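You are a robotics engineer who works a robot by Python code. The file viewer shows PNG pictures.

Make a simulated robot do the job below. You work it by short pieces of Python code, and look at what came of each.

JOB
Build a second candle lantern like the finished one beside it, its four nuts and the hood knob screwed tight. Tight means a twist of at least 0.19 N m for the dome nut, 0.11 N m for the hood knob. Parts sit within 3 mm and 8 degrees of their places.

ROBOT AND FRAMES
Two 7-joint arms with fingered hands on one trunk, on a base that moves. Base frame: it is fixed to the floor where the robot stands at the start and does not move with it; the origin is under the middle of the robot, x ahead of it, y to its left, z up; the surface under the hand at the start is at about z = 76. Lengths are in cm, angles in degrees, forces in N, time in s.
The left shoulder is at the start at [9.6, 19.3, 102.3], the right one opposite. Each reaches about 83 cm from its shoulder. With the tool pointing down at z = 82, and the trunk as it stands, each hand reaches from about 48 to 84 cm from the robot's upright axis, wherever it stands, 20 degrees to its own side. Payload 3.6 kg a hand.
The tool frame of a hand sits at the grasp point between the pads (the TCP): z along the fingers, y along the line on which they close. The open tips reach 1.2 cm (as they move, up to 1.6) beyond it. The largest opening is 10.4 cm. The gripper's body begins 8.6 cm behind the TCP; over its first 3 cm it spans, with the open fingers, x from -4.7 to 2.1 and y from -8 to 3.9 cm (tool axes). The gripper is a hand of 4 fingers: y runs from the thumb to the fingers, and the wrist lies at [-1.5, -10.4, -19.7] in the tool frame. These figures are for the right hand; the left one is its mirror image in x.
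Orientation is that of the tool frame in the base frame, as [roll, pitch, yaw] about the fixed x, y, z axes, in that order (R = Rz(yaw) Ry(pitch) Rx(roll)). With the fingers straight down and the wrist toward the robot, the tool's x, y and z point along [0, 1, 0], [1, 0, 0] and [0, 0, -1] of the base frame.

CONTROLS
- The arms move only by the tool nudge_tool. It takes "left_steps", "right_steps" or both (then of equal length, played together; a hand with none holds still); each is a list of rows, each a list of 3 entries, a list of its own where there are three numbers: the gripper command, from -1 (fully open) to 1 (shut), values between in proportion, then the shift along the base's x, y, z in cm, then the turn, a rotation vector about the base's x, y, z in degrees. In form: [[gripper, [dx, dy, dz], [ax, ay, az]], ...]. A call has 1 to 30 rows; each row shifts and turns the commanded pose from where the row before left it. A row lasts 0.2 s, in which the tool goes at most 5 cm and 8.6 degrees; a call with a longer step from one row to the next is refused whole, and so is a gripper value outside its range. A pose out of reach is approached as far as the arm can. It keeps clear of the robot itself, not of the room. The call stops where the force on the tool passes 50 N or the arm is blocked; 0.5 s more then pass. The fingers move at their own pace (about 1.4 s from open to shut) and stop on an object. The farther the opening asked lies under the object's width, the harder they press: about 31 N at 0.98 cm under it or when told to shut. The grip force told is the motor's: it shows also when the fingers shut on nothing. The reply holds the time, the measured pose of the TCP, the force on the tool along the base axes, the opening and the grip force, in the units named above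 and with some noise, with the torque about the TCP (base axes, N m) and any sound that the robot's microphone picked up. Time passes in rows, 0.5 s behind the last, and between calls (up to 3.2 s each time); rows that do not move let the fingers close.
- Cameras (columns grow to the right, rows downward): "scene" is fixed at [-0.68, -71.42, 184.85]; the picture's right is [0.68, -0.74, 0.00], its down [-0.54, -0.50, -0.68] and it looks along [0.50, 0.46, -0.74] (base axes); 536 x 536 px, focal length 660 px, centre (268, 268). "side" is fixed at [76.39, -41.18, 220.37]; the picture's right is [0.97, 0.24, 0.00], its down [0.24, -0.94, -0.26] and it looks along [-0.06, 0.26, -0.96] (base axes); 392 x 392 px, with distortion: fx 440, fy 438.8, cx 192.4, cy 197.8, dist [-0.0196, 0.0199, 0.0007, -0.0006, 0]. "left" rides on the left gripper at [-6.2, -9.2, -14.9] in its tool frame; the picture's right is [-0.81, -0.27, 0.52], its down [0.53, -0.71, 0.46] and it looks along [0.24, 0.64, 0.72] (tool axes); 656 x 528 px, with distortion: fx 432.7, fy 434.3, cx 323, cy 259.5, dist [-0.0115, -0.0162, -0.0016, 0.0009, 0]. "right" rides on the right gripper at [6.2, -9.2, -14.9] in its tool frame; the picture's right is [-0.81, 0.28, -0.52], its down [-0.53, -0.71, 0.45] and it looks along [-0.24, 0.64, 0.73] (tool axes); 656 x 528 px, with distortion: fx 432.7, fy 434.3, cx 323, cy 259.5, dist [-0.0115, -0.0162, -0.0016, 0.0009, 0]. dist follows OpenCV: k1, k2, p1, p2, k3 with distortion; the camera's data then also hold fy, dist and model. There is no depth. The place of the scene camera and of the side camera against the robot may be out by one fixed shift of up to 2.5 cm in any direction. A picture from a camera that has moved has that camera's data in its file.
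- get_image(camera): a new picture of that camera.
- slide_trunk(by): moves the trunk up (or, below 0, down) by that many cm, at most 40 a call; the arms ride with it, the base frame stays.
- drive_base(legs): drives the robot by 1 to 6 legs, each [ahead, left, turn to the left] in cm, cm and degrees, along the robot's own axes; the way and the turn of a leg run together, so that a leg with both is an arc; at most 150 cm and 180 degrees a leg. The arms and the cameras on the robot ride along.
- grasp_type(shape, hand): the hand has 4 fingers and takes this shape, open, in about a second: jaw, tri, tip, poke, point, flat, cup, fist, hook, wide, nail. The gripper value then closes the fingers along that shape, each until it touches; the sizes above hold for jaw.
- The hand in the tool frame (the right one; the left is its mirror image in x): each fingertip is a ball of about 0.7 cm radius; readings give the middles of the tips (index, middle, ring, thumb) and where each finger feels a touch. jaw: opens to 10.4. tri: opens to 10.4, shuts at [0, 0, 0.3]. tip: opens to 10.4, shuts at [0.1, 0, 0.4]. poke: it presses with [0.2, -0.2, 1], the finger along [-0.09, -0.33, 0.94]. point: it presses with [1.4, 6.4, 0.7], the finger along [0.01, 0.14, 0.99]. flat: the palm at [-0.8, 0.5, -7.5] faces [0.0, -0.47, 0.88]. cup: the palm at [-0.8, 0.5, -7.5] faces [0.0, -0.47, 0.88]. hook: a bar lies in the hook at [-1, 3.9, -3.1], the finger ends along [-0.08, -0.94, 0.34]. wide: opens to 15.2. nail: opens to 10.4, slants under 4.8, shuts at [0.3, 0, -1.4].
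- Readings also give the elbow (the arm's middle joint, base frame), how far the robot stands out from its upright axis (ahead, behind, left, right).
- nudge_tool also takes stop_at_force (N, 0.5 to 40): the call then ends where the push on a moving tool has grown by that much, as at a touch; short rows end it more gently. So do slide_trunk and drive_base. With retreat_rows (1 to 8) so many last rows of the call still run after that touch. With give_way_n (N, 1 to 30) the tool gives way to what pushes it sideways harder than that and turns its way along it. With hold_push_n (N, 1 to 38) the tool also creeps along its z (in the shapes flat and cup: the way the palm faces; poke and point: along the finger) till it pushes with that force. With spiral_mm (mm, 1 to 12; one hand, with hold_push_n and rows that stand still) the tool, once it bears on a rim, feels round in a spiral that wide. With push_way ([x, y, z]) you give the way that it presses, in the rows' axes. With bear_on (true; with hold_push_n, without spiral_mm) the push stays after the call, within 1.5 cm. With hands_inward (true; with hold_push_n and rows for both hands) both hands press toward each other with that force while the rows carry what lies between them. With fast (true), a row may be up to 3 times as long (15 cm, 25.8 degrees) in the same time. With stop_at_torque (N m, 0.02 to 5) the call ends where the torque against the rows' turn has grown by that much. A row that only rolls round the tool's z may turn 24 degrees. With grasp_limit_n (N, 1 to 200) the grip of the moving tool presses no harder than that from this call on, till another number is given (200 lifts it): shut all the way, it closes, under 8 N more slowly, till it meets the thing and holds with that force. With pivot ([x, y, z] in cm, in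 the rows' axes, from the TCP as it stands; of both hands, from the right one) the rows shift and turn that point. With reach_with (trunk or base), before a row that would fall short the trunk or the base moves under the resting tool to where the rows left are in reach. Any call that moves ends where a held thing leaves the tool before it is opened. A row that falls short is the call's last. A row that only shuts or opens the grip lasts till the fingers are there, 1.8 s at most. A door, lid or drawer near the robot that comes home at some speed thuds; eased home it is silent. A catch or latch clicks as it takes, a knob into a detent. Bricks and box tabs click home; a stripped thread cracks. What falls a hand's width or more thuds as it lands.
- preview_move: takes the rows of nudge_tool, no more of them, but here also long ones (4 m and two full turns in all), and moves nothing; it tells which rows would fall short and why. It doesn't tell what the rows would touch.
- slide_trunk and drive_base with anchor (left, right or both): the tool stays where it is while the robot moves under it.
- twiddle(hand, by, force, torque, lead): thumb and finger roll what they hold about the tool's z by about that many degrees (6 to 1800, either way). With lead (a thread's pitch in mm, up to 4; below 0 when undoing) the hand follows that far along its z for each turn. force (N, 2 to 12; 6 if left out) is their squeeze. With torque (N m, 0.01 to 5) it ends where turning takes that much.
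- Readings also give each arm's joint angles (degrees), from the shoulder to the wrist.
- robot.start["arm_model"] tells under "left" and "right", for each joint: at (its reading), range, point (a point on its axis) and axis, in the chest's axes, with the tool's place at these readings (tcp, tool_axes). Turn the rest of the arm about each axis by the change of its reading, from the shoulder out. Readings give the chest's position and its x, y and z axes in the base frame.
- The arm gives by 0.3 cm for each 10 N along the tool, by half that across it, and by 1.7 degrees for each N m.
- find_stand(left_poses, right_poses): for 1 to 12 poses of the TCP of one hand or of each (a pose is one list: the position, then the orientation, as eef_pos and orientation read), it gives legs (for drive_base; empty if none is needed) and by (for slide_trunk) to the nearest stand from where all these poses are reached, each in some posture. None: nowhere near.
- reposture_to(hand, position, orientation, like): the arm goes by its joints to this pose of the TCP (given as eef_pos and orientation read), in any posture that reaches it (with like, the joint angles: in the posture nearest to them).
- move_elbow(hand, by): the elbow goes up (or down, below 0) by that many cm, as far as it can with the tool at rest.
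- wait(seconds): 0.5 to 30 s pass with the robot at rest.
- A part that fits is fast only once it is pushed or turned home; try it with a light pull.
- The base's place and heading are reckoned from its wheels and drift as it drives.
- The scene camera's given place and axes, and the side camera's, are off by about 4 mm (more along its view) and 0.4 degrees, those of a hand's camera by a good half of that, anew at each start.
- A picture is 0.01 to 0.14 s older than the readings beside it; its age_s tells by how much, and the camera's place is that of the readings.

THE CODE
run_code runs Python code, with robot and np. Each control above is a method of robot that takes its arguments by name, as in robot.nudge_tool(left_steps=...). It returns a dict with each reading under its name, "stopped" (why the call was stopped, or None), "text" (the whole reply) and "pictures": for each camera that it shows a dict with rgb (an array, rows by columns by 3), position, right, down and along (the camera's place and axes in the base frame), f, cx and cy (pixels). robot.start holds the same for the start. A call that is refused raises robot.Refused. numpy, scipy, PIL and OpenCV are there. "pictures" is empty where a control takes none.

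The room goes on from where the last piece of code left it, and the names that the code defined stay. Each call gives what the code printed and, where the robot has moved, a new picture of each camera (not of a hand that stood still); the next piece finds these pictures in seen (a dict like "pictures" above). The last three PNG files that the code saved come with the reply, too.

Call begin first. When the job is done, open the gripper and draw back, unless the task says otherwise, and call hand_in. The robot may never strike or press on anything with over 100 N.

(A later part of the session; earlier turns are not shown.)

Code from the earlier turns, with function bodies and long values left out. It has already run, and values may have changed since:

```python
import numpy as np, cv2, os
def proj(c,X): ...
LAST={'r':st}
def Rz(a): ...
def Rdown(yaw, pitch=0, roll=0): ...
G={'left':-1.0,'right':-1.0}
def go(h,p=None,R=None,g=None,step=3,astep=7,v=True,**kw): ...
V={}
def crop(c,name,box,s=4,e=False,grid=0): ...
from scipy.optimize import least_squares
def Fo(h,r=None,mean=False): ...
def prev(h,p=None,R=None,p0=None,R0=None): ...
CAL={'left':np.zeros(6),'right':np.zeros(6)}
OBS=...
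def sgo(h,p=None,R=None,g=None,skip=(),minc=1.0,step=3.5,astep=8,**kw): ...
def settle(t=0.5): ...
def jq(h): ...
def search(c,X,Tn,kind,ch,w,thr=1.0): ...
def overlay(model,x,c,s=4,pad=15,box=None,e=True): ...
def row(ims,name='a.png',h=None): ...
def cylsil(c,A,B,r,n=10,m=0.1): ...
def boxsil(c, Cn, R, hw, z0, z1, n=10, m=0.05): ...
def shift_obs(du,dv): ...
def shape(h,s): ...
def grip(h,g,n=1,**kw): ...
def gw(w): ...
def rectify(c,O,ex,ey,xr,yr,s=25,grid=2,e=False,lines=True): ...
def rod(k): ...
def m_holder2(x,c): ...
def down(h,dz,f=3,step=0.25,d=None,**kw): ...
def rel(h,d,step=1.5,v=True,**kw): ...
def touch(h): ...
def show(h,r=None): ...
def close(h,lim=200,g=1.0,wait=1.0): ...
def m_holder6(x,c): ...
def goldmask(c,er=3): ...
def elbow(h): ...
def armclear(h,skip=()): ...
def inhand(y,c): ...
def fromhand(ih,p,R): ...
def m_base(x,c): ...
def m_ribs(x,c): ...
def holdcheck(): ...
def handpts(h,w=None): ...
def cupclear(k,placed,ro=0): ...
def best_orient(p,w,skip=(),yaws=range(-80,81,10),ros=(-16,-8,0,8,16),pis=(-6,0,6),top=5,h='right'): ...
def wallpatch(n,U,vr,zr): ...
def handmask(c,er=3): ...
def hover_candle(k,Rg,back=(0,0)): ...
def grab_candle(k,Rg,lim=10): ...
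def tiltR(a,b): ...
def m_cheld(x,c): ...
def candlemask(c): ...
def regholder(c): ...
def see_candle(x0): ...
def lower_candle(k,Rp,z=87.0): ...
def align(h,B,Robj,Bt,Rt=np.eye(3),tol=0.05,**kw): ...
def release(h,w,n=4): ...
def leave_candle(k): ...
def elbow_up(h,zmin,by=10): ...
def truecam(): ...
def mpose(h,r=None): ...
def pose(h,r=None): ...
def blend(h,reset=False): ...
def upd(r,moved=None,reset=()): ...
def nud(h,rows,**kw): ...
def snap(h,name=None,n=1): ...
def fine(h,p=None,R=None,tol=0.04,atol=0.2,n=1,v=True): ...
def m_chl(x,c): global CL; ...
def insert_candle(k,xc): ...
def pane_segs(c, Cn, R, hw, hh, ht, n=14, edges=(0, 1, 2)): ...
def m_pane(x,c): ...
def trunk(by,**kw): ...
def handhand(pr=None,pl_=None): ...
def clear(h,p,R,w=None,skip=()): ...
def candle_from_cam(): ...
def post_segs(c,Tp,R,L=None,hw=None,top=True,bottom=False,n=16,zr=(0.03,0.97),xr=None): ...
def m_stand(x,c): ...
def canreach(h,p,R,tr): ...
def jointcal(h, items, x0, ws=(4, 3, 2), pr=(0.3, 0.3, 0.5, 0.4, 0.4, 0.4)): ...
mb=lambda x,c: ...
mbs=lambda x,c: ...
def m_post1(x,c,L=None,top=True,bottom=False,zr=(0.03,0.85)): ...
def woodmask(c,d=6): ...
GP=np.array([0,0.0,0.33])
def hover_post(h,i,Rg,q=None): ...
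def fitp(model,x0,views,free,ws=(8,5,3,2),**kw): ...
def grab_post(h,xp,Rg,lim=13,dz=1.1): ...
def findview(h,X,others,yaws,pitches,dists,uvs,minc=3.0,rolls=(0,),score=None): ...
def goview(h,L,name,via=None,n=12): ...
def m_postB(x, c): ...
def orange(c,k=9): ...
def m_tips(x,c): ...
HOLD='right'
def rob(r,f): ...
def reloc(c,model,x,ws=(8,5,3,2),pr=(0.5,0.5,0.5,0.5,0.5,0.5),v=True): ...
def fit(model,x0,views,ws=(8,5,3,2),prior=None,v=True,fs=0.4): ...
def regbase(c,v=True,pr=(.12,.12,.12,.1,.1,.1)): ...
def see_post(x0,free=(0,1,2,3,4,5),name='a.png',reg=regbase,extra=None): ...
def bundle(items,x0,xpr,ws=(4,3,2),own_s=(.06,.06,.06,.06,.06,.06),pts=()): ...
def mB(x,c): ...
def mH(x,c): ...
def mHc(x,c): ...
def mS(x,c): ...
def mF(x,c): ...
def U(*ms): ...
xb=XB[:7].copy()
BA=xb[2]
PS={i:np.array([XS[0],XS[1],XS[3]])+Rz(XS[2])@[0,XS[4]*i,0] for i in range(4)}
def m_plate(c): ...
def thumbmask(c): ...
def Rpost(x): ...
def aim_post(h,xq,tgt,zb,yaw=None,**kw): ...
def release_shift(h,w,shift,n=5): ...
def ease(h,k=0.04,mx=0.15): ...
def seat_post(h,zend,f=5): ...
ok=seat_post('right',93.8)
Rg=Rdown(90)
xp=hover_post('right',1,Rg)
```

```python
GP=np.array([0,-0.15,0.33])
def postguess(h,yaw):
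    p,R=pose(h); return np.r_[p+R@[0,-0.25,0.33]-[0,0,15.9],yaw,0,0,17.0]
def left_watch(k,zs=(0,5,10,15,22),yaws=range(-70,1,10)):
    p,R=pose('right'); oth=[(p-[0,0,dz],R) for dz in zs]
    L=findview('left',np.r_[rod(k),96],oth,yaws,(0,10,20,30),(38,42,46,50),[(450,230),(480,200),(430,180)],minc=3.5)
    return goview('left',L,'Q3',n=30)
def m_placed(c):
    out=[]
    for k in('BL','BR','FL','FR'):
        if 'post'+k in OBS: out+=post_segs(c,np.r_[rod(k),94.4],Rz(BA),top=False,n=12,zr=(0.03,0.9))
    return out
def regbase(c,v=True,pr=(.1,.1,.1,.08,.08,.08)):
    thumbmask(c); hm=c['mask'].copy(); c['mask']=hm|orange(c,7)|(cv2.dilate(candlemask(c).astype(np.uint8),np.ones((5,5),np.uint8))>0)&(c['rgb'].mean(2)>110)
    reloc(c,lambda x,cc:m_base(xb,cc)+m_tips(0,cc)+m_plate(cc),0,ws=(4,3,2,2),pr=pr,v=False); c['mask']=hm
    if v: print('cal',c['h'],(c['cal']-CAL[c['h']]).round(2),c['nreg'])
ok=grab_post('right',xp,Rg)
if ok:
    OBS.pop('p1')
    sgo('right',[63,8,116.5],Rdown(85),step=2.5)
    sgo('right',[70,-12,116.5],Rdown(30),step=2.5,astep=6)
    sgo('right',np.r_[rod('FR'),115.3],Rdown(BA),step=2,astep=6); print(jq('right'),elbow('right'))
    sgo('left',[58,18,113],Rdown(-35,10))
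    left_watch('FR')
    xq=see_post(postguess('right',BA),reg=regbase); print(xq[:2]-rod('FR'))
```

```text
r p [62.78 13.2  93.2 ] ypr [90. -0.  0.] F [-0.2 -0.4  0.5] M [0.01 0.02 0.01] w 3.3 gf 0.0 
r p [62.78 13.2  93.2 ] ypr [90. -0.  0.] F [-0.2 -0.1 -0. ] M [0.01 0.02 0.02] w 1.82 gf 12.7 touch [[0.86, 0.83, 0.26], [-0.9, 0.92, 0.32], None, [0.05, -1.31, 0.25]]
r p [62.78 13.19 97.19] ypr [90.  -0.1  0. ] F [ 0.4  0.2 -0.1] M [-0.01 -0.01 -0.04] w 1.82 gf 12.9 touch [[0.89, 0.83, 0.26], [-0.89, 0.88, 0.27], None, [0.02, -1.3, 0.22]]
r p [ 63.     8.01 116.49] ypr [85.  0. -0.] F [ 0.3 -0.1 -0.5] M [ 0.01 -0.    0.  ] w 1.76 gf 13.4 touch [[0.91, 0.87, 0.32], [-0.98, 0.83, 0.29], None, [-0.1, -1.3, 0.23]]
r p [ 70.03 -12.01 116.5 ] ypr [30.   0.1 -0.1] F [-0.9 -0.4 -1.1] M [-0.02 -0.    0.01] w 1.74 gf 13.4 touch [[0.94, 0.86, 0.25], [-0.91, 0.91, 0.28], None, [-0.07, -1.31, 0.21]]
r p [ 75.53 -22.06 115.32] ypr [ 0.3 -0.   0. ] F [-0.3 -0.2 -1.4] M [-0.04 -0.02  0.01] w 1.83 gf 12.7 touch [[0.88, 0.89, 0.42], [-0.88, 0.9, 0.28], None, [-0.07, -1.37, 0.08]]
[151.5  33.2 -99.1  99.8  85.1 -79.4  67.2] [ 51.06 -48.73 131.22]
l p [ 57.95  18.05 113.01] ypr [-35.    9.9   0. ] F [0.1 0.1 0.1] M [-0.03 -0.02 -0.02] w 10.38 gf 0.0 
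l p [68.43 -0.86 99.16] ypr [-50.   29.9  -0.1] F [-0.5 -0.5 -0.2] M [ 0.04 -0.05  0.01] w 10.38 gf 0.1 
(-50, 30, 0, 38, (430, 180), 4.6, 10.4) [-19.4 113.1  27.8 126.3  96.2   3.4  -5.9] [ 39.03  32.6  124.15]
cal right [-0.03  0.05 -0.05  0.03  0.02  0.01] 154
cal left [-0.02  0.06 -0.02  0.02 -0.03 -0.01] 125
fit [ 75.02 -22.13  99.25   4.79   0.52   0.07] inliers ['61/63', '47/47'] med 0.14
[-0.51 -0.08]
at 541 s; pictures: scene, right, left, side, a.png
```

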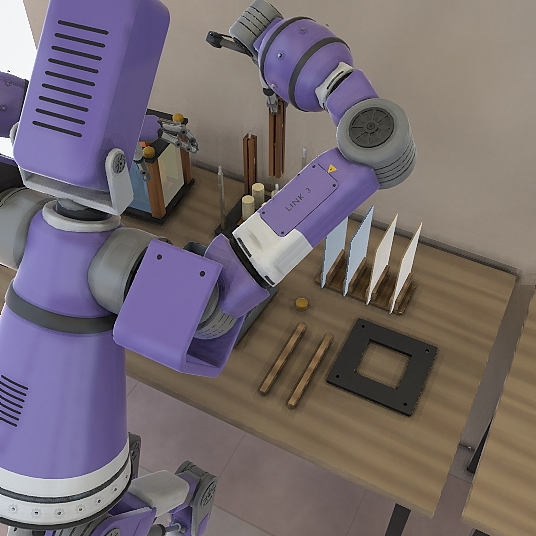

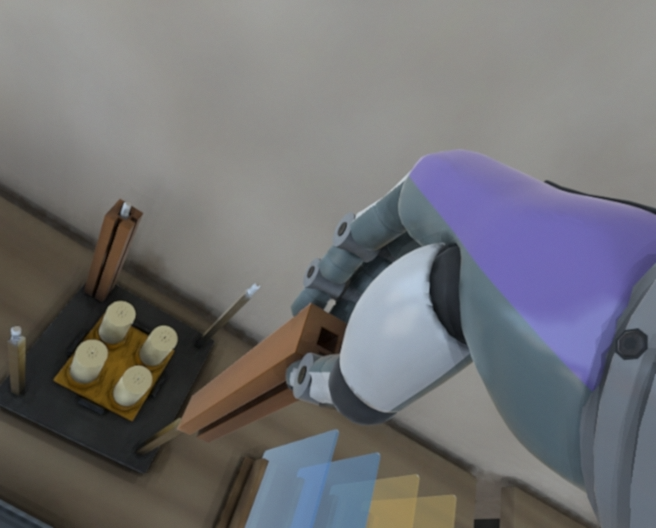

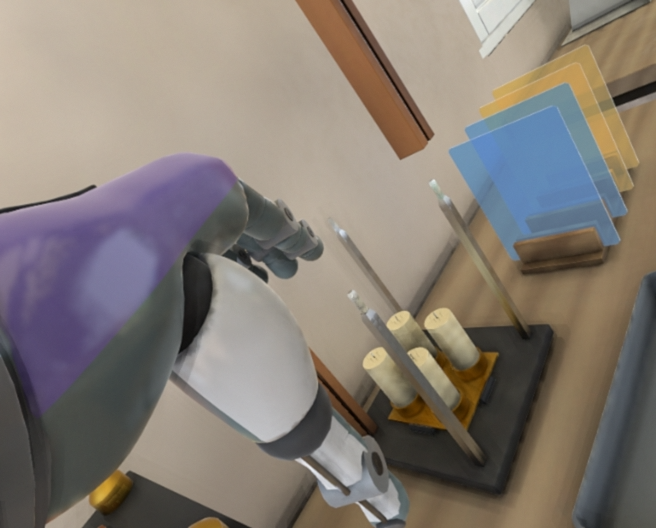

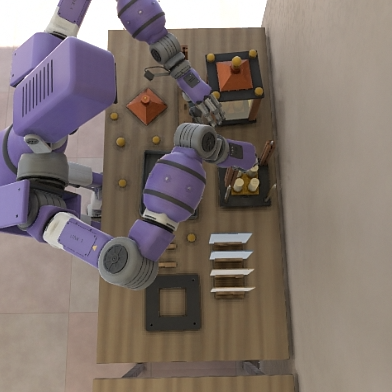

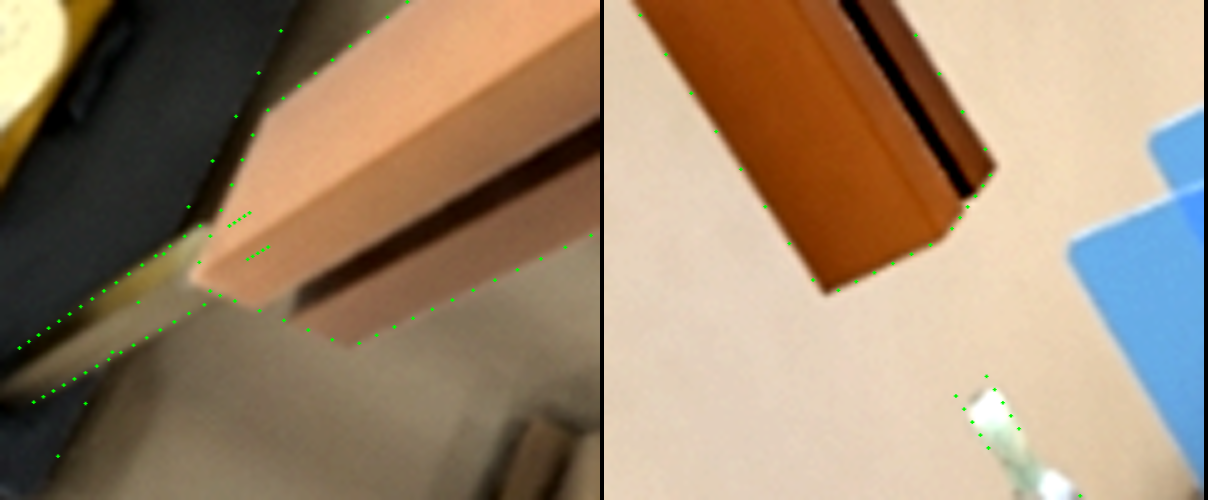

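```python
def thread_post(h,k,xq):
    xq=aim_post(h,xq,rod(k),97.0,reg=regbase)
    if np.linalg.norm(xq[:2]-rod(k))>0.08 or abs(xq[3]-BA)>1.2: align(h,xq[:3],Rz(xq[3]),np.r_[rod(k),xq[2]],Rz(BA))
    zend=pose(h)[0][2]-(xq[2]-77.5)
    r=down(h,4.0,3,0.15)
    if r['stopped']: print('stopped at foot z',pose(h)[0][2]-zend+77.5); return False
    ok=seat_post(h,zend); print('foot z',pose(h)[0][2]-zend+77.5); return ok
ok=thread_post('right','FR',xq); print(ok)
if ok:
    release_shift('right',3.3,[-0.15,0,0])
    r=down('right',5.5,3,0.4,d=[0,0,1])
    print(best_orient(np.r_[rod('FR'),93.6],3.4,('FR',),yaws=[90],ros=(0,),pis=(0,)),prev('right',np.r_[rod('FR'),100],Rdown(90))[:100])
```

```text
r p [ 75.86 -22.01 113.09] ypr [-4.2  0.5  0.1] F [ 0.3 -0.1  0. ] M [ 0.01  0.02 -0.01] w 1.58 gf 13.5 touch [[0.92, 0.89, 0.4], [-0.81, 0.92, 0.34], None, [-0.06, -1.3, 0.21]]
(13.8, 'wall')
cal right [ 0.05  0.02 -0.01 -0.01 -0.08  0.04] 127
cal left [-0.03  0.05 -0.06 -0.02 -0.05 -0.04] 127
fit [ 75.44 -22.43  97.04  -2.81   0.59   1.26] inliers ['62/65', '55/55'] med 0.2
off [-0.08 -0.39]
r p [ 75.91 -21.63 113.1 ] ypr [-1.2  0.5  0. ] F [ 0.1  0.2 -1.1] M [-0.02 -0.   -0.01] w 1.57 gf 12.9 touch [[0.93, 0.93, 0.42], [-0.76, 0.94, 0.32], None, [0.01, -1.39, 0.22]]
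r p [ 75.9  -21.61 109.08] ypr [-1.2  0.5 -0. ] F [0.8 0.4 0.5] M [-0.05 -0.01  0.03] w 1.66 gf 13.1 touch [[0.9, 0.9, 0.29], [-0.8, 0.94, 0.32], None, [0.01, -1.28, 0.19]]
   >> stopped in row 11 (right hand): the force on the tool changed by as much as was asked; 
r p [ 75.97 -21.75 106.44] ypr [-1.2  0.5  0. ] F [-0.1 -0.9 -2.2] M [ 0.   -0.03  0.04] w 1.59 gf 13.1 touch [[0.93, 0.88, 0.44], [-1.03, 0.92, 0.25], None, [0.0, -1.32, 0.15]]
[ 0.23 -1.76 -2.15]
   >> stopped in row 13 (right hand): the force on the tool changed by as much as was asked; 
r p [ 76.   -21.86 103.58] ypr [-1.2  0.5  0. ] F [-0.8 -1.4 -0.1] M [ 0.01 -0.    0.06] w 1.6 gf 13.1 touch [[0.91, 0.84, 0.43], [-0.98, 0.84, 0.25], None, [-0.11, -1.28, 0.21]]
[-0.58 -2.41  0.19]
   >> stopped in row 3 (right hand): the force on the tool changed by as much as was asked; 
r p [ 75.91 -21.85 103.2 ] ypr [-1.2  0.5  0. ] F [-0.2 -2.3 -2.8] M [ 0.01 -0.02  0.04] w 1.57 gf 13.0 touch [[0.86, 0.84, 0.43], [-1.0, 0.89, 0.29], None, [-0.06, -1.28, 0.18]]
[-0.66 -1.79 -3.14]
r p [ 75.94 -21.9   98.34] ypr [-1.2  0.4 -0. ] F [-0.9 -2.4  1.3] M [-0.01 -0.01  0.03] w 1.62 gf 12.8 touch [[0.89, 0.92, 0.3], [-0.92, 0.91, 0.32], None, [0.02, -1.28, 0.17]]
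[-0.08 -2.42  0.59]
r p [ 75.9  -21.99  94.43] ypr [-1.3  0.4 -0.1] F [ 0.6 -0.6 -0.4] M [ 0.   -0.02  0.  ] w 1.51 gf 13.2 touch [[0.94, 0.85, 0.37], [-0.89, 0.85, 0.22], None, [0.03, -1.22, 0.23]]
[ 0.18 -0.32 -0.66]
   >> stopped in row 11 (right hand): the force on the tool changed by as much as was asked; 
r p [ 75.98 -21.98  93.66] ypr [-1.3  0.4 -0.1] F [1.1 0.5 0.6] M [ 0.03 -0.02  0.02] w 1.5 gf 13.0 touch [[0.9, 0.86, 0.4], [-0.97, 0.9, 0.32], None, [-0.06, -1.32, 0.14]]
foot z 77.59398432265044
True
r p [ 75.75 -21.99  93.72] ypr [-1.3  0.4 -0.1] F [ 0.   0.1 -0.3] M [ 0.02 -0.01 -0.02] w 3.35 gf 0.0 
r p [ 75.71 -21.99  99.12] ypr [-1.3  0.4 -0.1] F [1.3 0.2 0.1] M [ 0.   -0.03 -0.01] w 3.35 gf 0.1 
[((7.6, 'FL'), 90, 0, 0)] every row is in reach
right fingertips at the last pose, as now bent (base frame): [[77.2, 1.0, 99.6
at 577 s; pictures: scene, right, side, a.png
```

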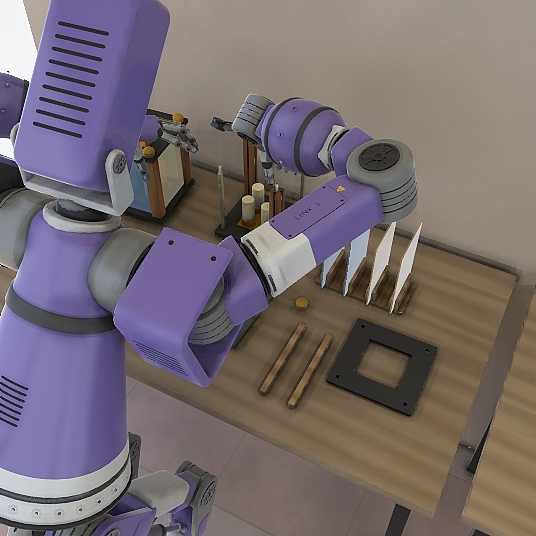

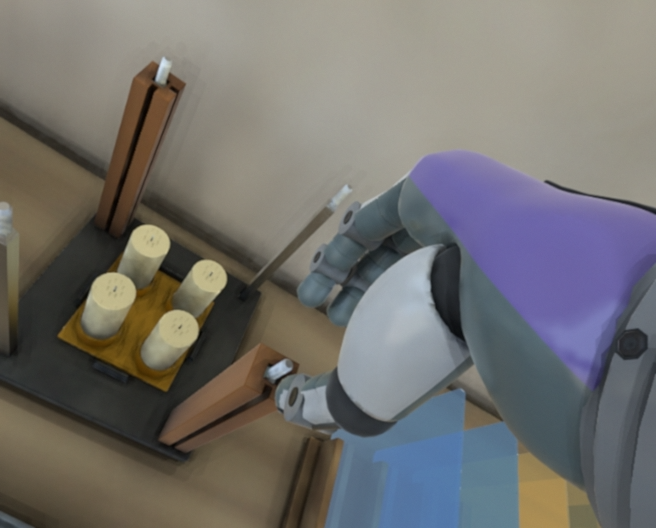

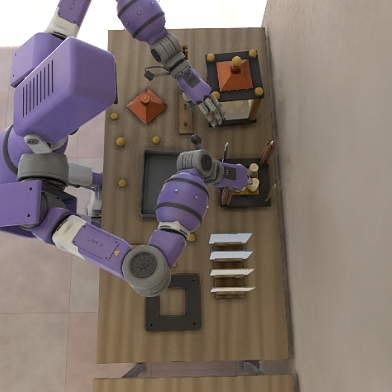

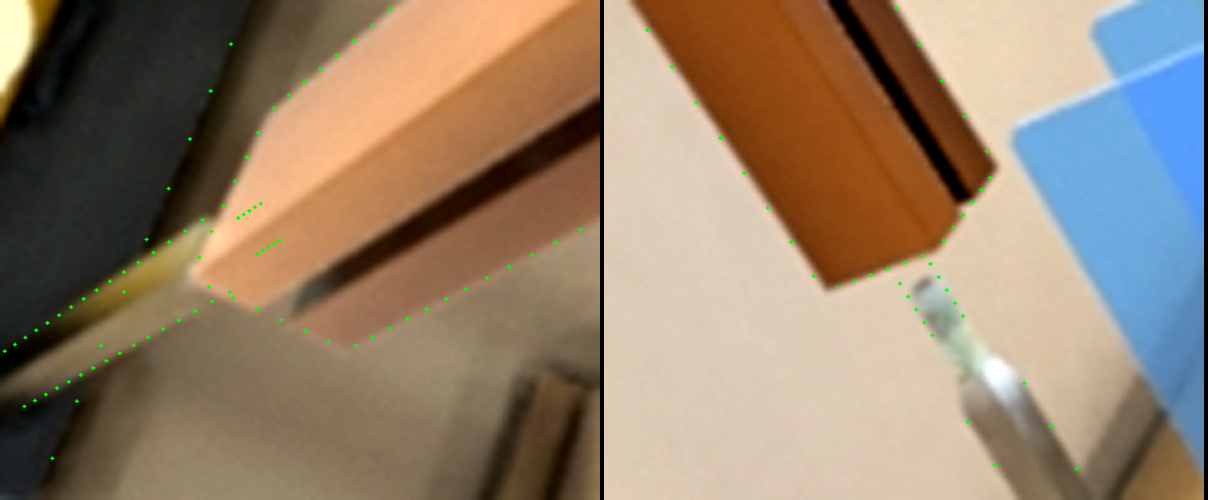

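```python
def seat_post(h,zend,k=None,f=5):
    if k:
        p,R=pose(h); t=np.r_[rod(k),0]-R@[0,-0.28,0]; d=t-p; d[2]=-1.5; print('centre by',d); rel(h,d,0.3,stop_at_force=f)
    for i in range(7):
        dz=pose(h)[0][2]-zend-0.8
        if dz<0.2: break
        r=down(h,min(dz,5),f,0.3); ease(h,0.05)
    r=down(h,pose(h)[0][2]-zend+0.5,4,0.12); return abs(pose(h)[0][2]-zend)<0.35
def thread_post(h,k,xq):
    xq=aim_post(h,xq,rod(k),96.9,reg=regbase)
    for i in range(2):
        if np.linalg.norm(xq[:2]-rod(k))>0.1 or abs(xq[3]-BA)>3:
            align(h,xq[:3],Rz(xq[3]),np.r_[rod(k),xq[2]],Rz(BA+0.4*(xq[3]-BA))); xq=see_post(np.r_[rod(k),xq[2:]],reg=regbase); print('off',xq[:2]-rod(k))
    zend=pose(h)[0][2]-(xq[2]-77.5)
    r=down(h,4.0,3,0.15)
    if r['stopped']: print('stopped at foot z',pose(h)[0][2]-zend+77.5); return False
    ok=seat_post(h,zend,k); print('foot z',pose(h)[0][2]-zend+77.5); return ok
Rg=Rdown(90+BA)
sgo('right',np.r_[rod('FR'),100.5]-Rg@GP,Rg,g=gw(3.6),astep=6,step=2); settle(); thumbmask(snap('right','C1',2))
xp=fitp(m_post1,np.r_[rod('FR'),94.5,BA,0,0],['C1'],[0,1,3],ws=(6,4,3,2)); print(rod('FR'))
xp[:2]=(xp[:2]+rod('FR'))/2
fine('right',np.r_[xp[:2],98]-Rg@GP,Rg,v=False)
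r=go('right',np.r_[xp[:2],93.35]-Rg@GP,Rg,step=0.3,stop_at_force=3)
if not r['stopped']:
    close('right',13)
    for i in range(8):
        dz=115-pose('right')[0][2]
        if dz<0.2: break
        r=down('right',min(dz,5),5,0.3,d=[0,0,1]); ease('right',0.05)
```

```text
r p [ 75.51 -21.89 100.84] ypr [90.3  0.   0. ] F [ 0.6 -0.1 -0.9] M [0.02 0.01 0.01] w 3.65 gf 0.1 
fit [ 75.5  -22.14   2.63] inliers ['34/47'] med 0.15
[ 75.53 -22.04]
r p [ 75.54 -21.95  93.68] ypr [90.2  0.  -0. ] F [ 0.8 -0.7  0.2] M [-0.02  0.01 -0.01] w 3.65 gf 0.0 
r p [ 75.54 -21.95  93.68] ypr [90.2  0.  -0. ] F [-0.   0.2 -0.2] M [-0.    0.02  0.  ] w 1.89 gf 13.0 touch [[0.81, 1.14, 0.55], [-0.9, 1.13, 0.27], None, [0.02, -1.08, 0.1]]
r p [ 75.57 -21.95  98.67] ypr [90.2  0.1  0. ] F [-1.4 -0.8 -1.4] M [0.02 0.   0.  ] w 1.85 gf 12.9 touch [[0.9, 1.11, 0.39], [-0.94, 1.03, 0.32], None, [-0.05, -1.04, 0.26]]
r p [ 75.46 -21.95 103.62] ypr [90.2  0.1  0. ] F [-0.1  0.4 -0.4] M [0.   0.01 0.03] w 1.73 gf 12.4 touch [[0.78, 1.06, 0.41], [-0.95, 1.1, 0.27], None, [0.03, -1.09, 0.2]]
r p [ 75.46 -21.96 108.62] ypr [90.2  0.2  0. ] F [-0.2  0.1 -1.4] M [0.01 0.02 0.  ] w 1.85 gf 13.2 touch [[0.77, 1.18, 0.45], [-0.81, 1.13, 0.31], None, [0.1, -1.08, 0.26]]
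r p [ 75.45 -21.95 113.58] ypr [90.2  0.2  0.1] F [ 0.4 -0.2 -0.3] M [ 0.01 -0.    0.  ] w 1.87 gf 13.2 touch [[0.85, 1.08, 0.44], [-0.82, 1.03, 0.33], None, [0.07, -1.07, 0.23]]
r p [ 75.46 -21.92 114.94] ypr [90.1  0.2  0.1] F [ 0.3 -1.4 -0.4] M [-0.02 -0.    0.  ] w 1.87 gf 12.9 touch [[0.86, 1.08, 0.33], [-0.77, 1.1, 0.27], None, [0.08, -1.13, 0.21]]
at 609 s; pictures: scene, right, side
```

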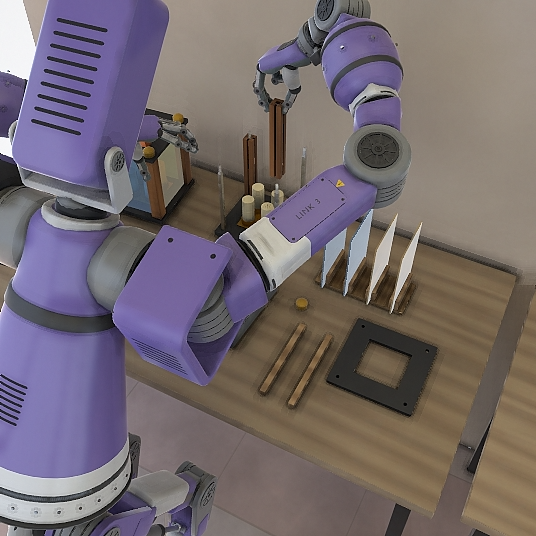

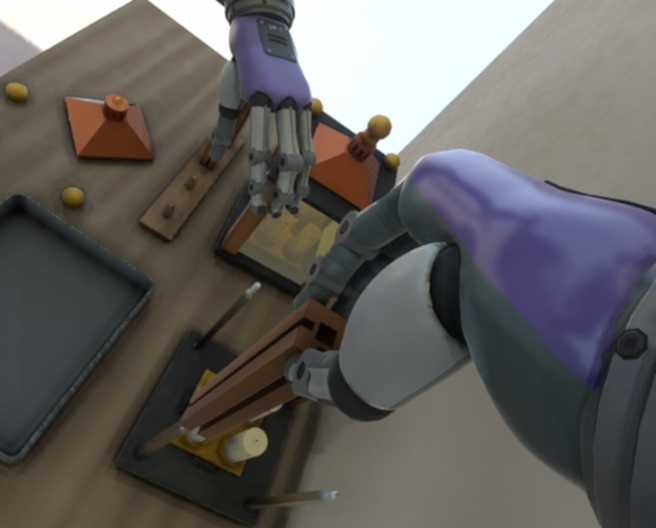

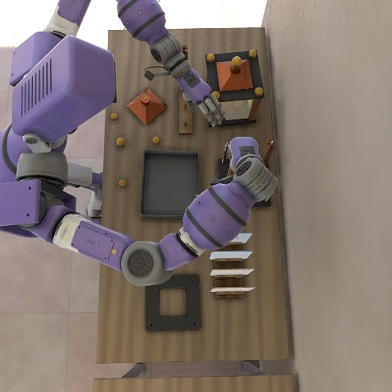

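```python
def inhand_post(h,xq):
    p,R=pose(h); return R.T@(xq[:3]+Rpost(xq)[:,2]*15.9-p)
sgo('right',[80,-22,115.5],Rdown(30),step=2,astep=6)
sgo('right',np.r_[rod('BR')-[0.4,0],115.0],Rdown(BA),step=1.5,astep=6,minc=0.3); print(jq('right'),elbow('right'))
rel('left',[0,2,6],v=False)
left_watch('BR')
x0=postguess('right',BA); x0[0]+=0.25
xq=see_post(x0,reg=regbase); print(xq[:2]-rod('BR'),inhand_post('right',xq))
```

```text
r p [ 80.02 -22.02 115.48] ypr [30.1 -0.   0.1] F [-0.7  0.5 -0.1] M [-0.    0.03  0.01] w 1.88 gf 13.1 touch [[0.78, 1.13, 0.38], [-0.8, 1.13, 0.28], None, [0.02, -1.08, 0.22]]
r p [ 88.74 -22.02 114.99] ypr [ 0.3 -0.  -0.1] F [ 0.5 -0.9 -0.8] M [-0.01  0.    0.02] w 1.95 gf 13.3 touch [[0.81, 1.11, 0.33], [-0.81, 1.08, 0.29], None, [0.06, -1.12, 0.16]]
[ 145.7   16.8 -105.3   59.5   91.1  -69.7   43.5] [ 55.24 -40.16 129.88]
l p [75.14 -4.47 99.15] ypr [-30.  30.   0.] F [-0.8  0.7 -0.4] M [-0.03 -0.    0.  ] w 10.38 gf 0.0 
(-30, 30, 0, 38, (430, 180), 5.4, 6.7) [-52.7 119.1  69.8 126.1  17.9 -34.4  78.7] [ 45.03  30.52 117.43]
cal right [ 0.02  0.04  0.02  0.02 -0.02  0.03] 54
cal left [-0.05 -0.03 -0.05 -0.05 -0.05 -0.04] 125
fit [ 87.89 -22.    98.99 -22.77   2.28  -0.68] inliers ['46/56', '33/48'] med 0.31
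[-1.24 -0.01] [-0.14 -0.22  0.08]
at 617 s; pictures: scene, right, left, side, a.png
```

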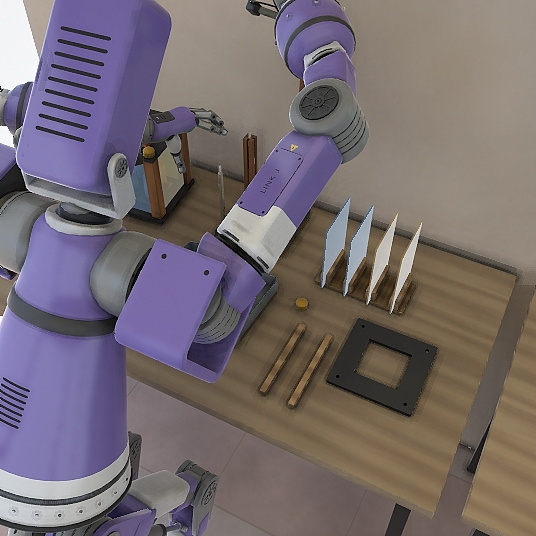

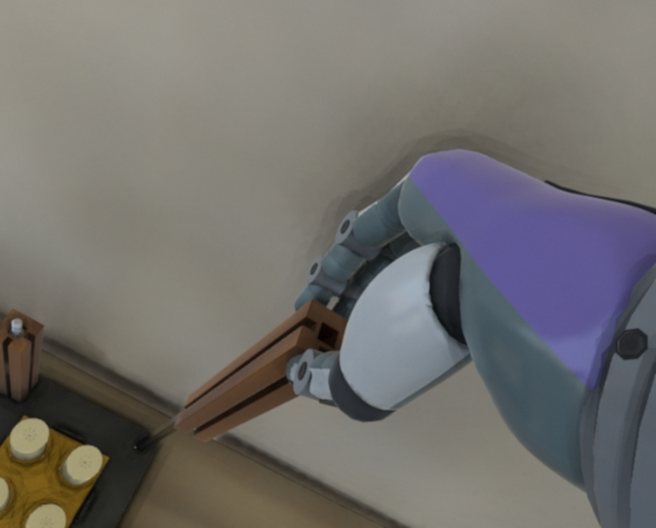

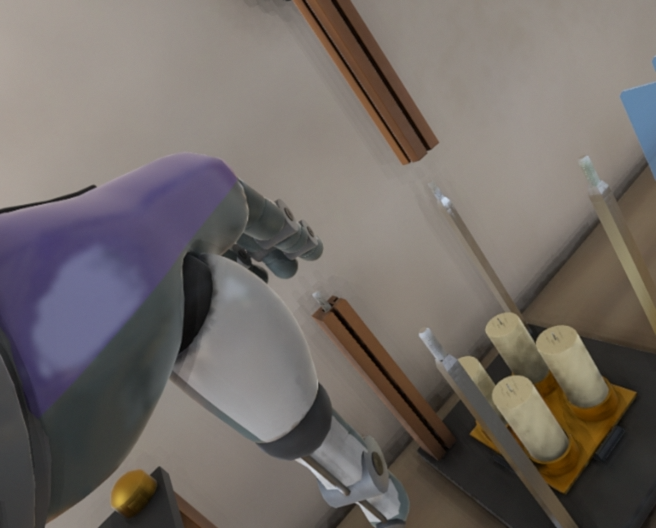

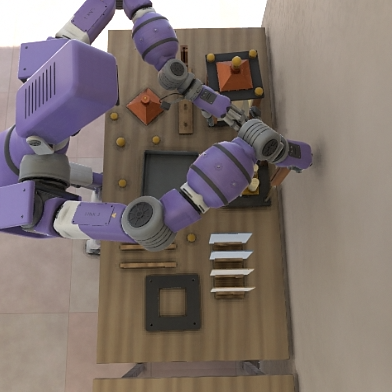

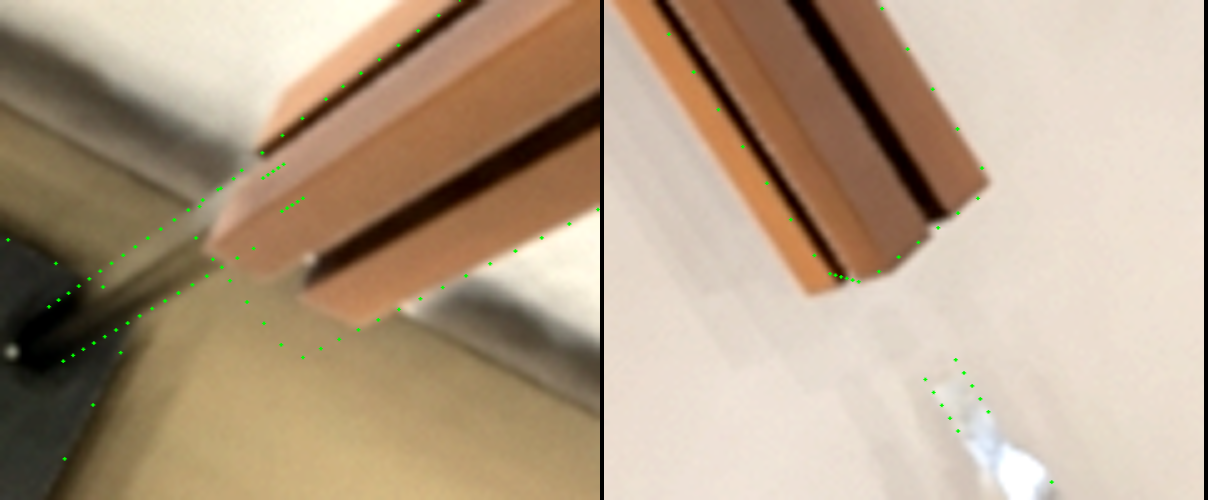

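```python
def postchan(c):
    f=c['rgb'].astype(float); m=((f[...,0]>1.27*f[...,1])&(f[...,1]>1.05*f[...,2])&(f[...,2]>0.25*f[...,0])).astype(np.uint8)
    m=cv2.morphologyEx(m,cv2.MORPH_OPEN,np.ones((3,3),np.uint8)); m=cv2.morphologyEx(m,cv2.MORPH_CLOSE,cv2.getStructuringElement(cv2.MORPH_ELLIPSE,(15,15)))
    c['ch_post']=cv2.GaussianBlur(m*100.0,(0,0),0.8)[...,None]
def m_postM(x,c): return [(a,'edge','post') for a,_,_ in post_segs(c,*[(np.array(y[:3])+Rpost(y)[:,2]*y[6],Rpost(y)) for y in [x]][0],L=x[6],top=False,bottom=True,n=24,zr=(0.1,0.98),xr=[(np.array(y[:3])+Rpost(y)[:,2]*y[6],Rpost(y)) for y in [c.get('xref',x)]][0])]
def see_post(x0,free=(0,1,2,3,4,5),name='a.png',reg=regbase,extra=None):
    a=snap('right','C2',2); b=snap('left','Q3',2)
    for c in(a,b):
        if reg: reg(c)
        c.pop('mask',None); postchan(c)
    thumbmask(a if HOLD=='right' else b); free=list(free)
    x=fitp(m_postM,x0,[a,b],free,ws=(14,8,4),prior=np.array([2,2,2,3,5,5,.5])[free],v=False)
    x=fitp(m_postB,x,[a,b],free,ws=(3,2,2),prior=np.array([2,2,2,6,5,5,.5])[free])
    ims=[]; extra=extra or (lambda cc:m_base(xb,cc)+m_tips(0,cc))
    for c in(a,b):
        uv=proj(c,x[:3])[0]; ims.append(overlay(lambda y,cc:m_postB(y,cc)+extra(cc),x,c,4,box=[int(max(0,uv[0]-60)),int(max(0,uv[1]-45)),int(uv[0]+60),int(uv[1]+55)]))
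    row(ims,name); return x
def m_tips(x,c):
    out=[]
    for k in('FL','FR','BL','BR'):
        q=rod(k)
        for s_ in cylsil(c,np.r_[q,95.0],np.r_[q,96.05],0.29,5,0.05): out.append((s_,'edge','rgb'))
    return out
xq=see_post(x0); print(xq[:2]-rod('BR'),inhand_post('right',xq),armclear('left'))
```

```text
cal right [ 0.02  0.05  0.02  0.01 -0.01  0.02] 54
cal left [-0.05 -0.03 -0.06 -0.06 -0.05 -0.04] 127
fit [ 88.28 -22.05  98.84  -0.9    3.15  -1.22] inliers ['43/50', '49/50'] med 0.16
[-0.85 -0.06] [-0.35  0.4   0.24] (14.3, 'p2')
at 617 s; pictures: a.png
```

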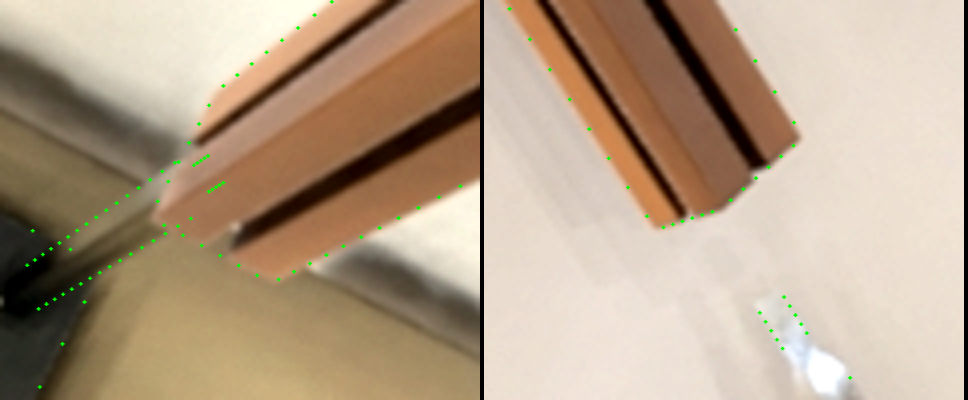

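```python
_fit0=fit
def fit(model,x0,views,ws=(8,5,3,2),prior=None,v=True,fs=0.4,pen=None):
    views=[V[c] if isinstance(c,str) else c for c in views]; x=np.array(x0,float); x00=x.copy()
    for w in ws:
        M=[]
        for c in views:
            c.pop('xref',None); cs=model(x,c); got_=[search(c,X,Tn,kind,ch,w) for (X,Tn),kind,ch in cs]
            M.append([np.concatenate([g[k] for g in got_]) for k in range(3)]+[x.copy()])
        def raw(x):
            out=[]
            for c,(m,nr,ok,xr) in zip(views,M):
                c['xref']=xr
                X=np.vstack([a[0][0] for a in model(x,c)]); out.append(((proj(c,X)-m)*nr).sum(1)[ok]); del c['xref']
            return out
        def res(x):
            r_=[rob(np.concatenate(raw(x)),max(fs,w/5))]
            if prior is not None: r_.append((x-x00)/np.array(prior)*0.6)
            if pen is not None: r_.append(pen(x)*0.6)
            return np.concatenate(r_)
        s=least_squares(res,x,max_nfev=40); x=s.x
    if v:
        rr=raw(x); print('fit',x.round(2),'inliers',[f'{(np.abs(a)<1).sum()}/{len(a)}' for a in rr],'med',np.median(np.abs(np.concatenate(rr))).round(2))
    return x
def touchmid(h):
    t=LAST['r'].get(h+'_touch')
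    if not t or t[3] is None: return np.zeros(3)
    f=[a for a in t[:3] if a is not None]
    return (np.mean(f,0)+np.array(t[3]))/2 if f else np.zeros(3)
def see_post(x0,name='a.png',reg=regbase,extra=None):
    a=snap('right','C2',2); b=snap('left','Q3',2)
    for c in(a,b):
        if reg: reg(c)
        c.pop('mask',None); postchan(c)
    thumbmask(a if HOLD=='right' else b); free=[0,1,2,3,4,5]; tm=touchmid(HOLD)
    pen=lambda y:(inhand_post(HOLD,y)[:2]-[0,tm[1]])/np.array([0.1,0.06])
    x=fitp(m_postM,x0,[a,b],free,ws=(14,8,4),prior=np.array([2,2,2,3,5,5]),v=False,pen=pen)
    x=fitp(m_postB,x,[a,b],free,ws=(4,3,2),prior=np.array([2,2,2,6,5,5]),pen=pen)
    ims=[]; extra=extra or (lambda cc:m_base(xb,cc)+m_tips(0,cc))
    for c in(a,b):
        uv=proj(c,x[:3])[0]; ims.append(overlay(lambda y,cc:m_postB(y,cc)+extra(cc),x,c,4,box=[int(max(0,uv[0]-60)),int(max(0,uv[1]-45)),int(uv[0]+60),int(uv[1]+55)]))
    row(ims,name); return x
xq=see_post(x0); print(xq[:2]-rod('BR'),inhand_post('right',xq))
row([overlay(m_postB,xq,'C2',3),overlay(m_postB,xq,'Q3',2)],'b.png')
```

```text
cal right [ 0.03  0.05  0.02  0.01 -0.02  0.02] 56
cal left [-0.05 -0.03 -0.06 -0.05 -0.05 -0.04] 129
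fit [ 88.3  -22.03  98.86  -3.14   1.34  -0.33] inliers ['53/59', '49/49'] med 0.16
[-0.83 -0.04] [-0.08 -0.08  0.2 ]
at 617 s; pictures: a.png, b.png
```

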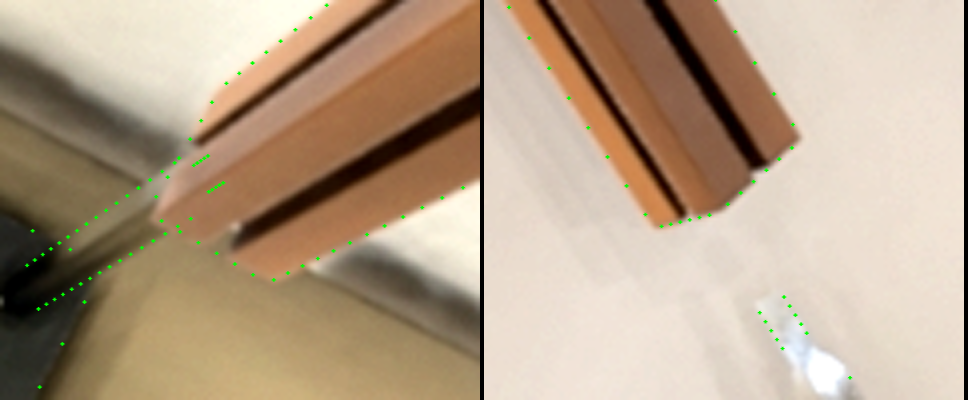

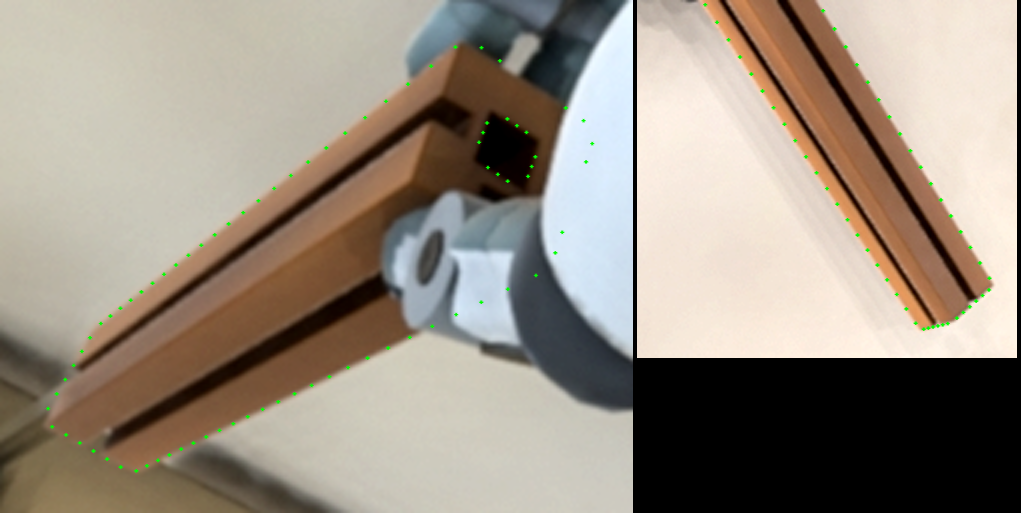

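```python
def seat_post(h,zend,k=None,f=5):
    if k:
        p,R=pose(h); t=np.r_[rod(k),0]-R@[0,touchmid(h)[1],0]; d=t-p; d[2]=-1.5; print('centre by',d); rel(h,d,0.3,stop_at_force=f)
    for i in range(7):
        dz=pose(h)[0][2]-zend-0.8
        if dz<0.2: break
        r=down(h,min(dz,5),f,0.3); ease(h,0.05)
    r=down(h,pose(h)[0][2]-zend+0.5,4,0.12); return abs(pose(h)[0][2]-zend)<0.35
def placed(k):
    q=rod(k); OBS['post'+k]=(q[0]-1.2,q[0]+1.2,q[1]-1.2,q[1]+1.2,76,94.5)
ok=thread_post('right','BR',xq); print(ok)
if ok:
    release_shift('right',2.9,[-0.1,0,0])
    r=down('right',5.5,3,0.4,d=[0,0,1]); rel('right',[-2,-1,4]); placed('BR')
```

```text
r p [ 89.18 -21.9  112.99] ypr [ 3.8  1.3 -0.4] F [ 0.3 -0.2  0. ] M [-0.01 -0.01  0.  ] w 1.92 gf 12.7 touch [[0.84, 1.1, 0.33], [-0.92, 1.19, 0.34], None, [0.02, -1.04, 0.2]]
(0.4, 'wall')
cal right [-0.    0.06  0.02  0.01  0.01 -0.04] 53
cal left [-0.06 -0.04 -0.06 -0.06 -0.04 -0.04] 126
fit [ 89.44 -22.46  96.81 -15.94  -1.15   1.16] inliers ['47/57', '26/30'] med 0.15
off [ 0.31 -0.47]
r p [ 88.79 -21.5  113.  ] ypr [13.5  1.2 -0.4] F [ 0.2 -0.4 -0.7] M [-0.01 -0.03 -0.04] w 1.92 gf 13.1 touch [[0.83, 1.09, 0.33], [-0.88, 1.14, 0.36], None, [-0.02, -1.07, 0.2]]
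cal right [ 0.03  0.02  0.01 -0.   -0.01  0.  ] 45
cal left [-0.05 -0.03 -0.06 -0.06 -0.04 -0.05] 130
fit [ 89.65 -22.15  96.79   3.63  -2.65   1.88] inliers ['32/45', '54/56'] med 0.25
off [ 0.52 -0.16]
r p [ 88.29 -21.3  113.04] ypr [11.4  1.3 -0.4] F [ 0.5 -0.5 -0.7] M [-0.01  0.03  0.  ] w 1.92 gf 13.3 touch [[0.83, 1.14, 0.35], [-0.91, 1.1, 0.33], None, [0.02, -1.13, 0.17]]
cal right [ 0.05 -0.    0.03 -0.01 -0.03 -0.  ] 46
cal left [-0.06 -0.04 -0.08 -0.07 -0.04 -0.05] 127
fit [ 88.58 -21.6   96.95   8.56  -1.11   0.78] inliers ['58/60', '54/55'] med 0.19
off [-0.55  0.39]
   >> stopped in row 7 (right hand): the force on the tool changed by as much as was asked; 
r p [ 88.34 -21.29 112.39] ypr [11.4  1.2 -0.4] F [ 1.1 -0.7  1. ] M [0.01 0.03 0.  ] w 1.95 gf 12.9 touch [[0.72, 1.03, 0.26], [-0.91, 1.07, 0.3], None, [0.02, -1.13, 0.18]]
stopped at foot z 96.29823266557055
False
at 622 s; pictures: scene, right, side, a.png
```

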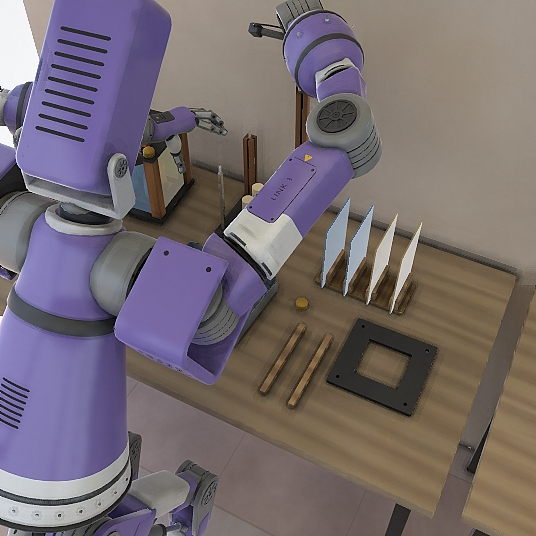

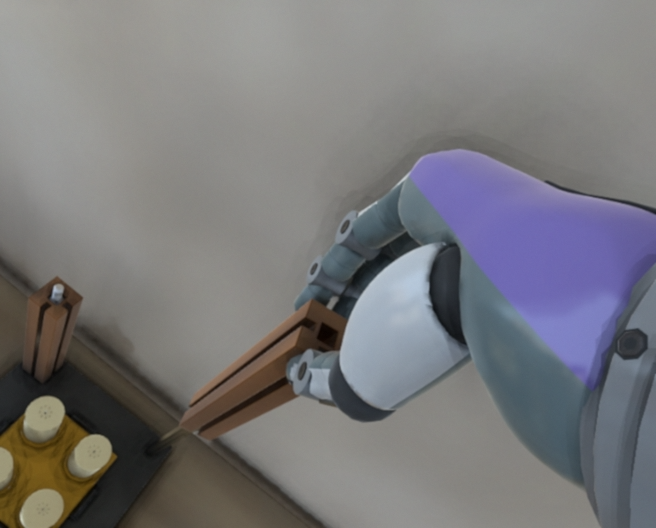

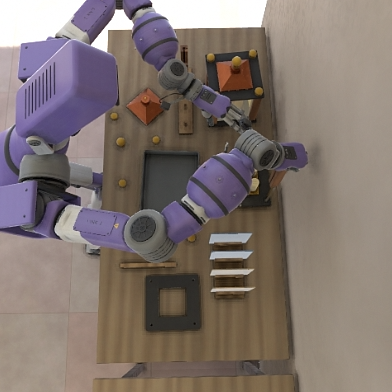

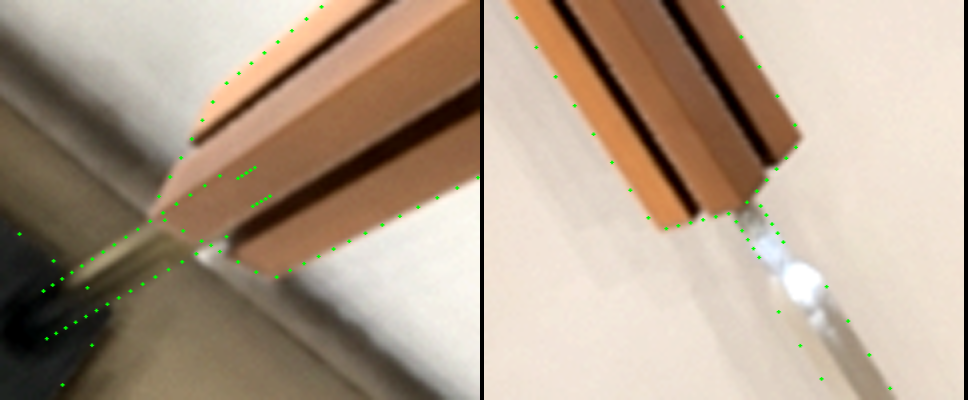

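```python
def score(model,x,views):
    n=0
    for c in views:
        for (X,Tn),kind,ch in model(x,c):
            m,nr,ok=search(c,X,Tn,kind,ch,2,thr=2.0); n+=int((ok&(np.abs(((proj(c,X)-m)*nr).sum(1))<0.7)).sum())
    return n
def see_post(x0,name='a.png',reg=regbase,extra=None):
    a=snap('right','C2',2); b=snap('left','Q3',2)
    for c in(a,b):
        if reg: reg(c,False)
        c.pop('mask',None); postchan(c)
    thumbmask(a if HOLD=='right' else b); free=[0,1,2,3,4,5]; tm=touchmid(HOLD); x0=np.array(x0,float)
    pen=lambda y:(inhand_post(HOLD,y)[:2]-[0,tm[1]])/np.array([0.1,0.06]); pr=np.array([2,2,2,2,5,5])
    starts=[x0,fitp(m_postM,x0,[a,b],free,ws=(14,8,4),prior=pr*[1,1,1,.2,1,1],v=False,pen=pen)]+[x0+[du,dv,0,0,-du*3.6,-dv*3.6,0] for du,dv in((.35,0),(-.35,0),(0,.35),(0,-.35))]
    cs=[fitp(m_postB,s_,[a,b],free,ws=(5,3,2),prior=pr,pen=pen,v=False) for s_ in starts]; sc=[score(m_postB,x,[a,b]) for x in cs]
    x=fitp(m_postB,cs[int(np.argmax(sc))],[a,b],free,ws=(2,2),prior=pr*3,pen=pen); print('scores',sc)
    ims=[]; extra=extra or (lambda cc:m_base(xb,cc)+m_tips(0,cc))
    for c in(a,b):
        uv=proj(c,x[:3])[0]; ims.append(overlay(lambda y,cc:m_postB(y,cc)+extra(cc),x,c,4,box=[int(max(0,uv[0]-60)),int(max(0,uv[1]-45)),int(uv[0]+60),int(uv[1]+55)]))
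    row(ims,name); return x
rel('right',[0,0,0.7])
xq=see_post([88.58,-21.6,97.0,8.5,-1.1,0.8,17])
xq=aim_post('right',xq,rod('BR'),96.9)
```

```text
r p [ 88.3  -21.29 113.1 ] ypr [11.4  1.2 -0.4] F [ 0.1 -0.1 -0.5] M [-0.02  0.01 -0.01] w 1.93 gf 13.0 touch [[0.8, 1.1, 0.32], [-0.86, 1.18, 0.28], None, [-0.1, -1.05, 0.26]]
fit [ 88.54 -21.62  96.91   9.23  -0.88   0.82] inliers ['58/59', '53/55'] med 0.18
scores [108, 70, 108, 108, 108, 108]
r p [ 89.17 -21.89 113.06] ypr [2.4 0.6 0.7] F [-0.3  0.2 -0.2] M [0.02 0.04 0.  ] w 1.93 gf 13.2 touch [[0.79, 1.17, 0.2], [-0.87, 1.12, 0.36], None, [0.03, -1.12, 0.15]]
(0.4, 'wall')
fit [ 89.15 -21.94  96.95  -1.63   0.08  -0.06] inliers ['56/60', '56/56'] med 0.22
scores [105, 72, 105, 105, 105, 64]
off [0.02 0.05]
at 624 s; pictures: scene, right, side, a.png
```

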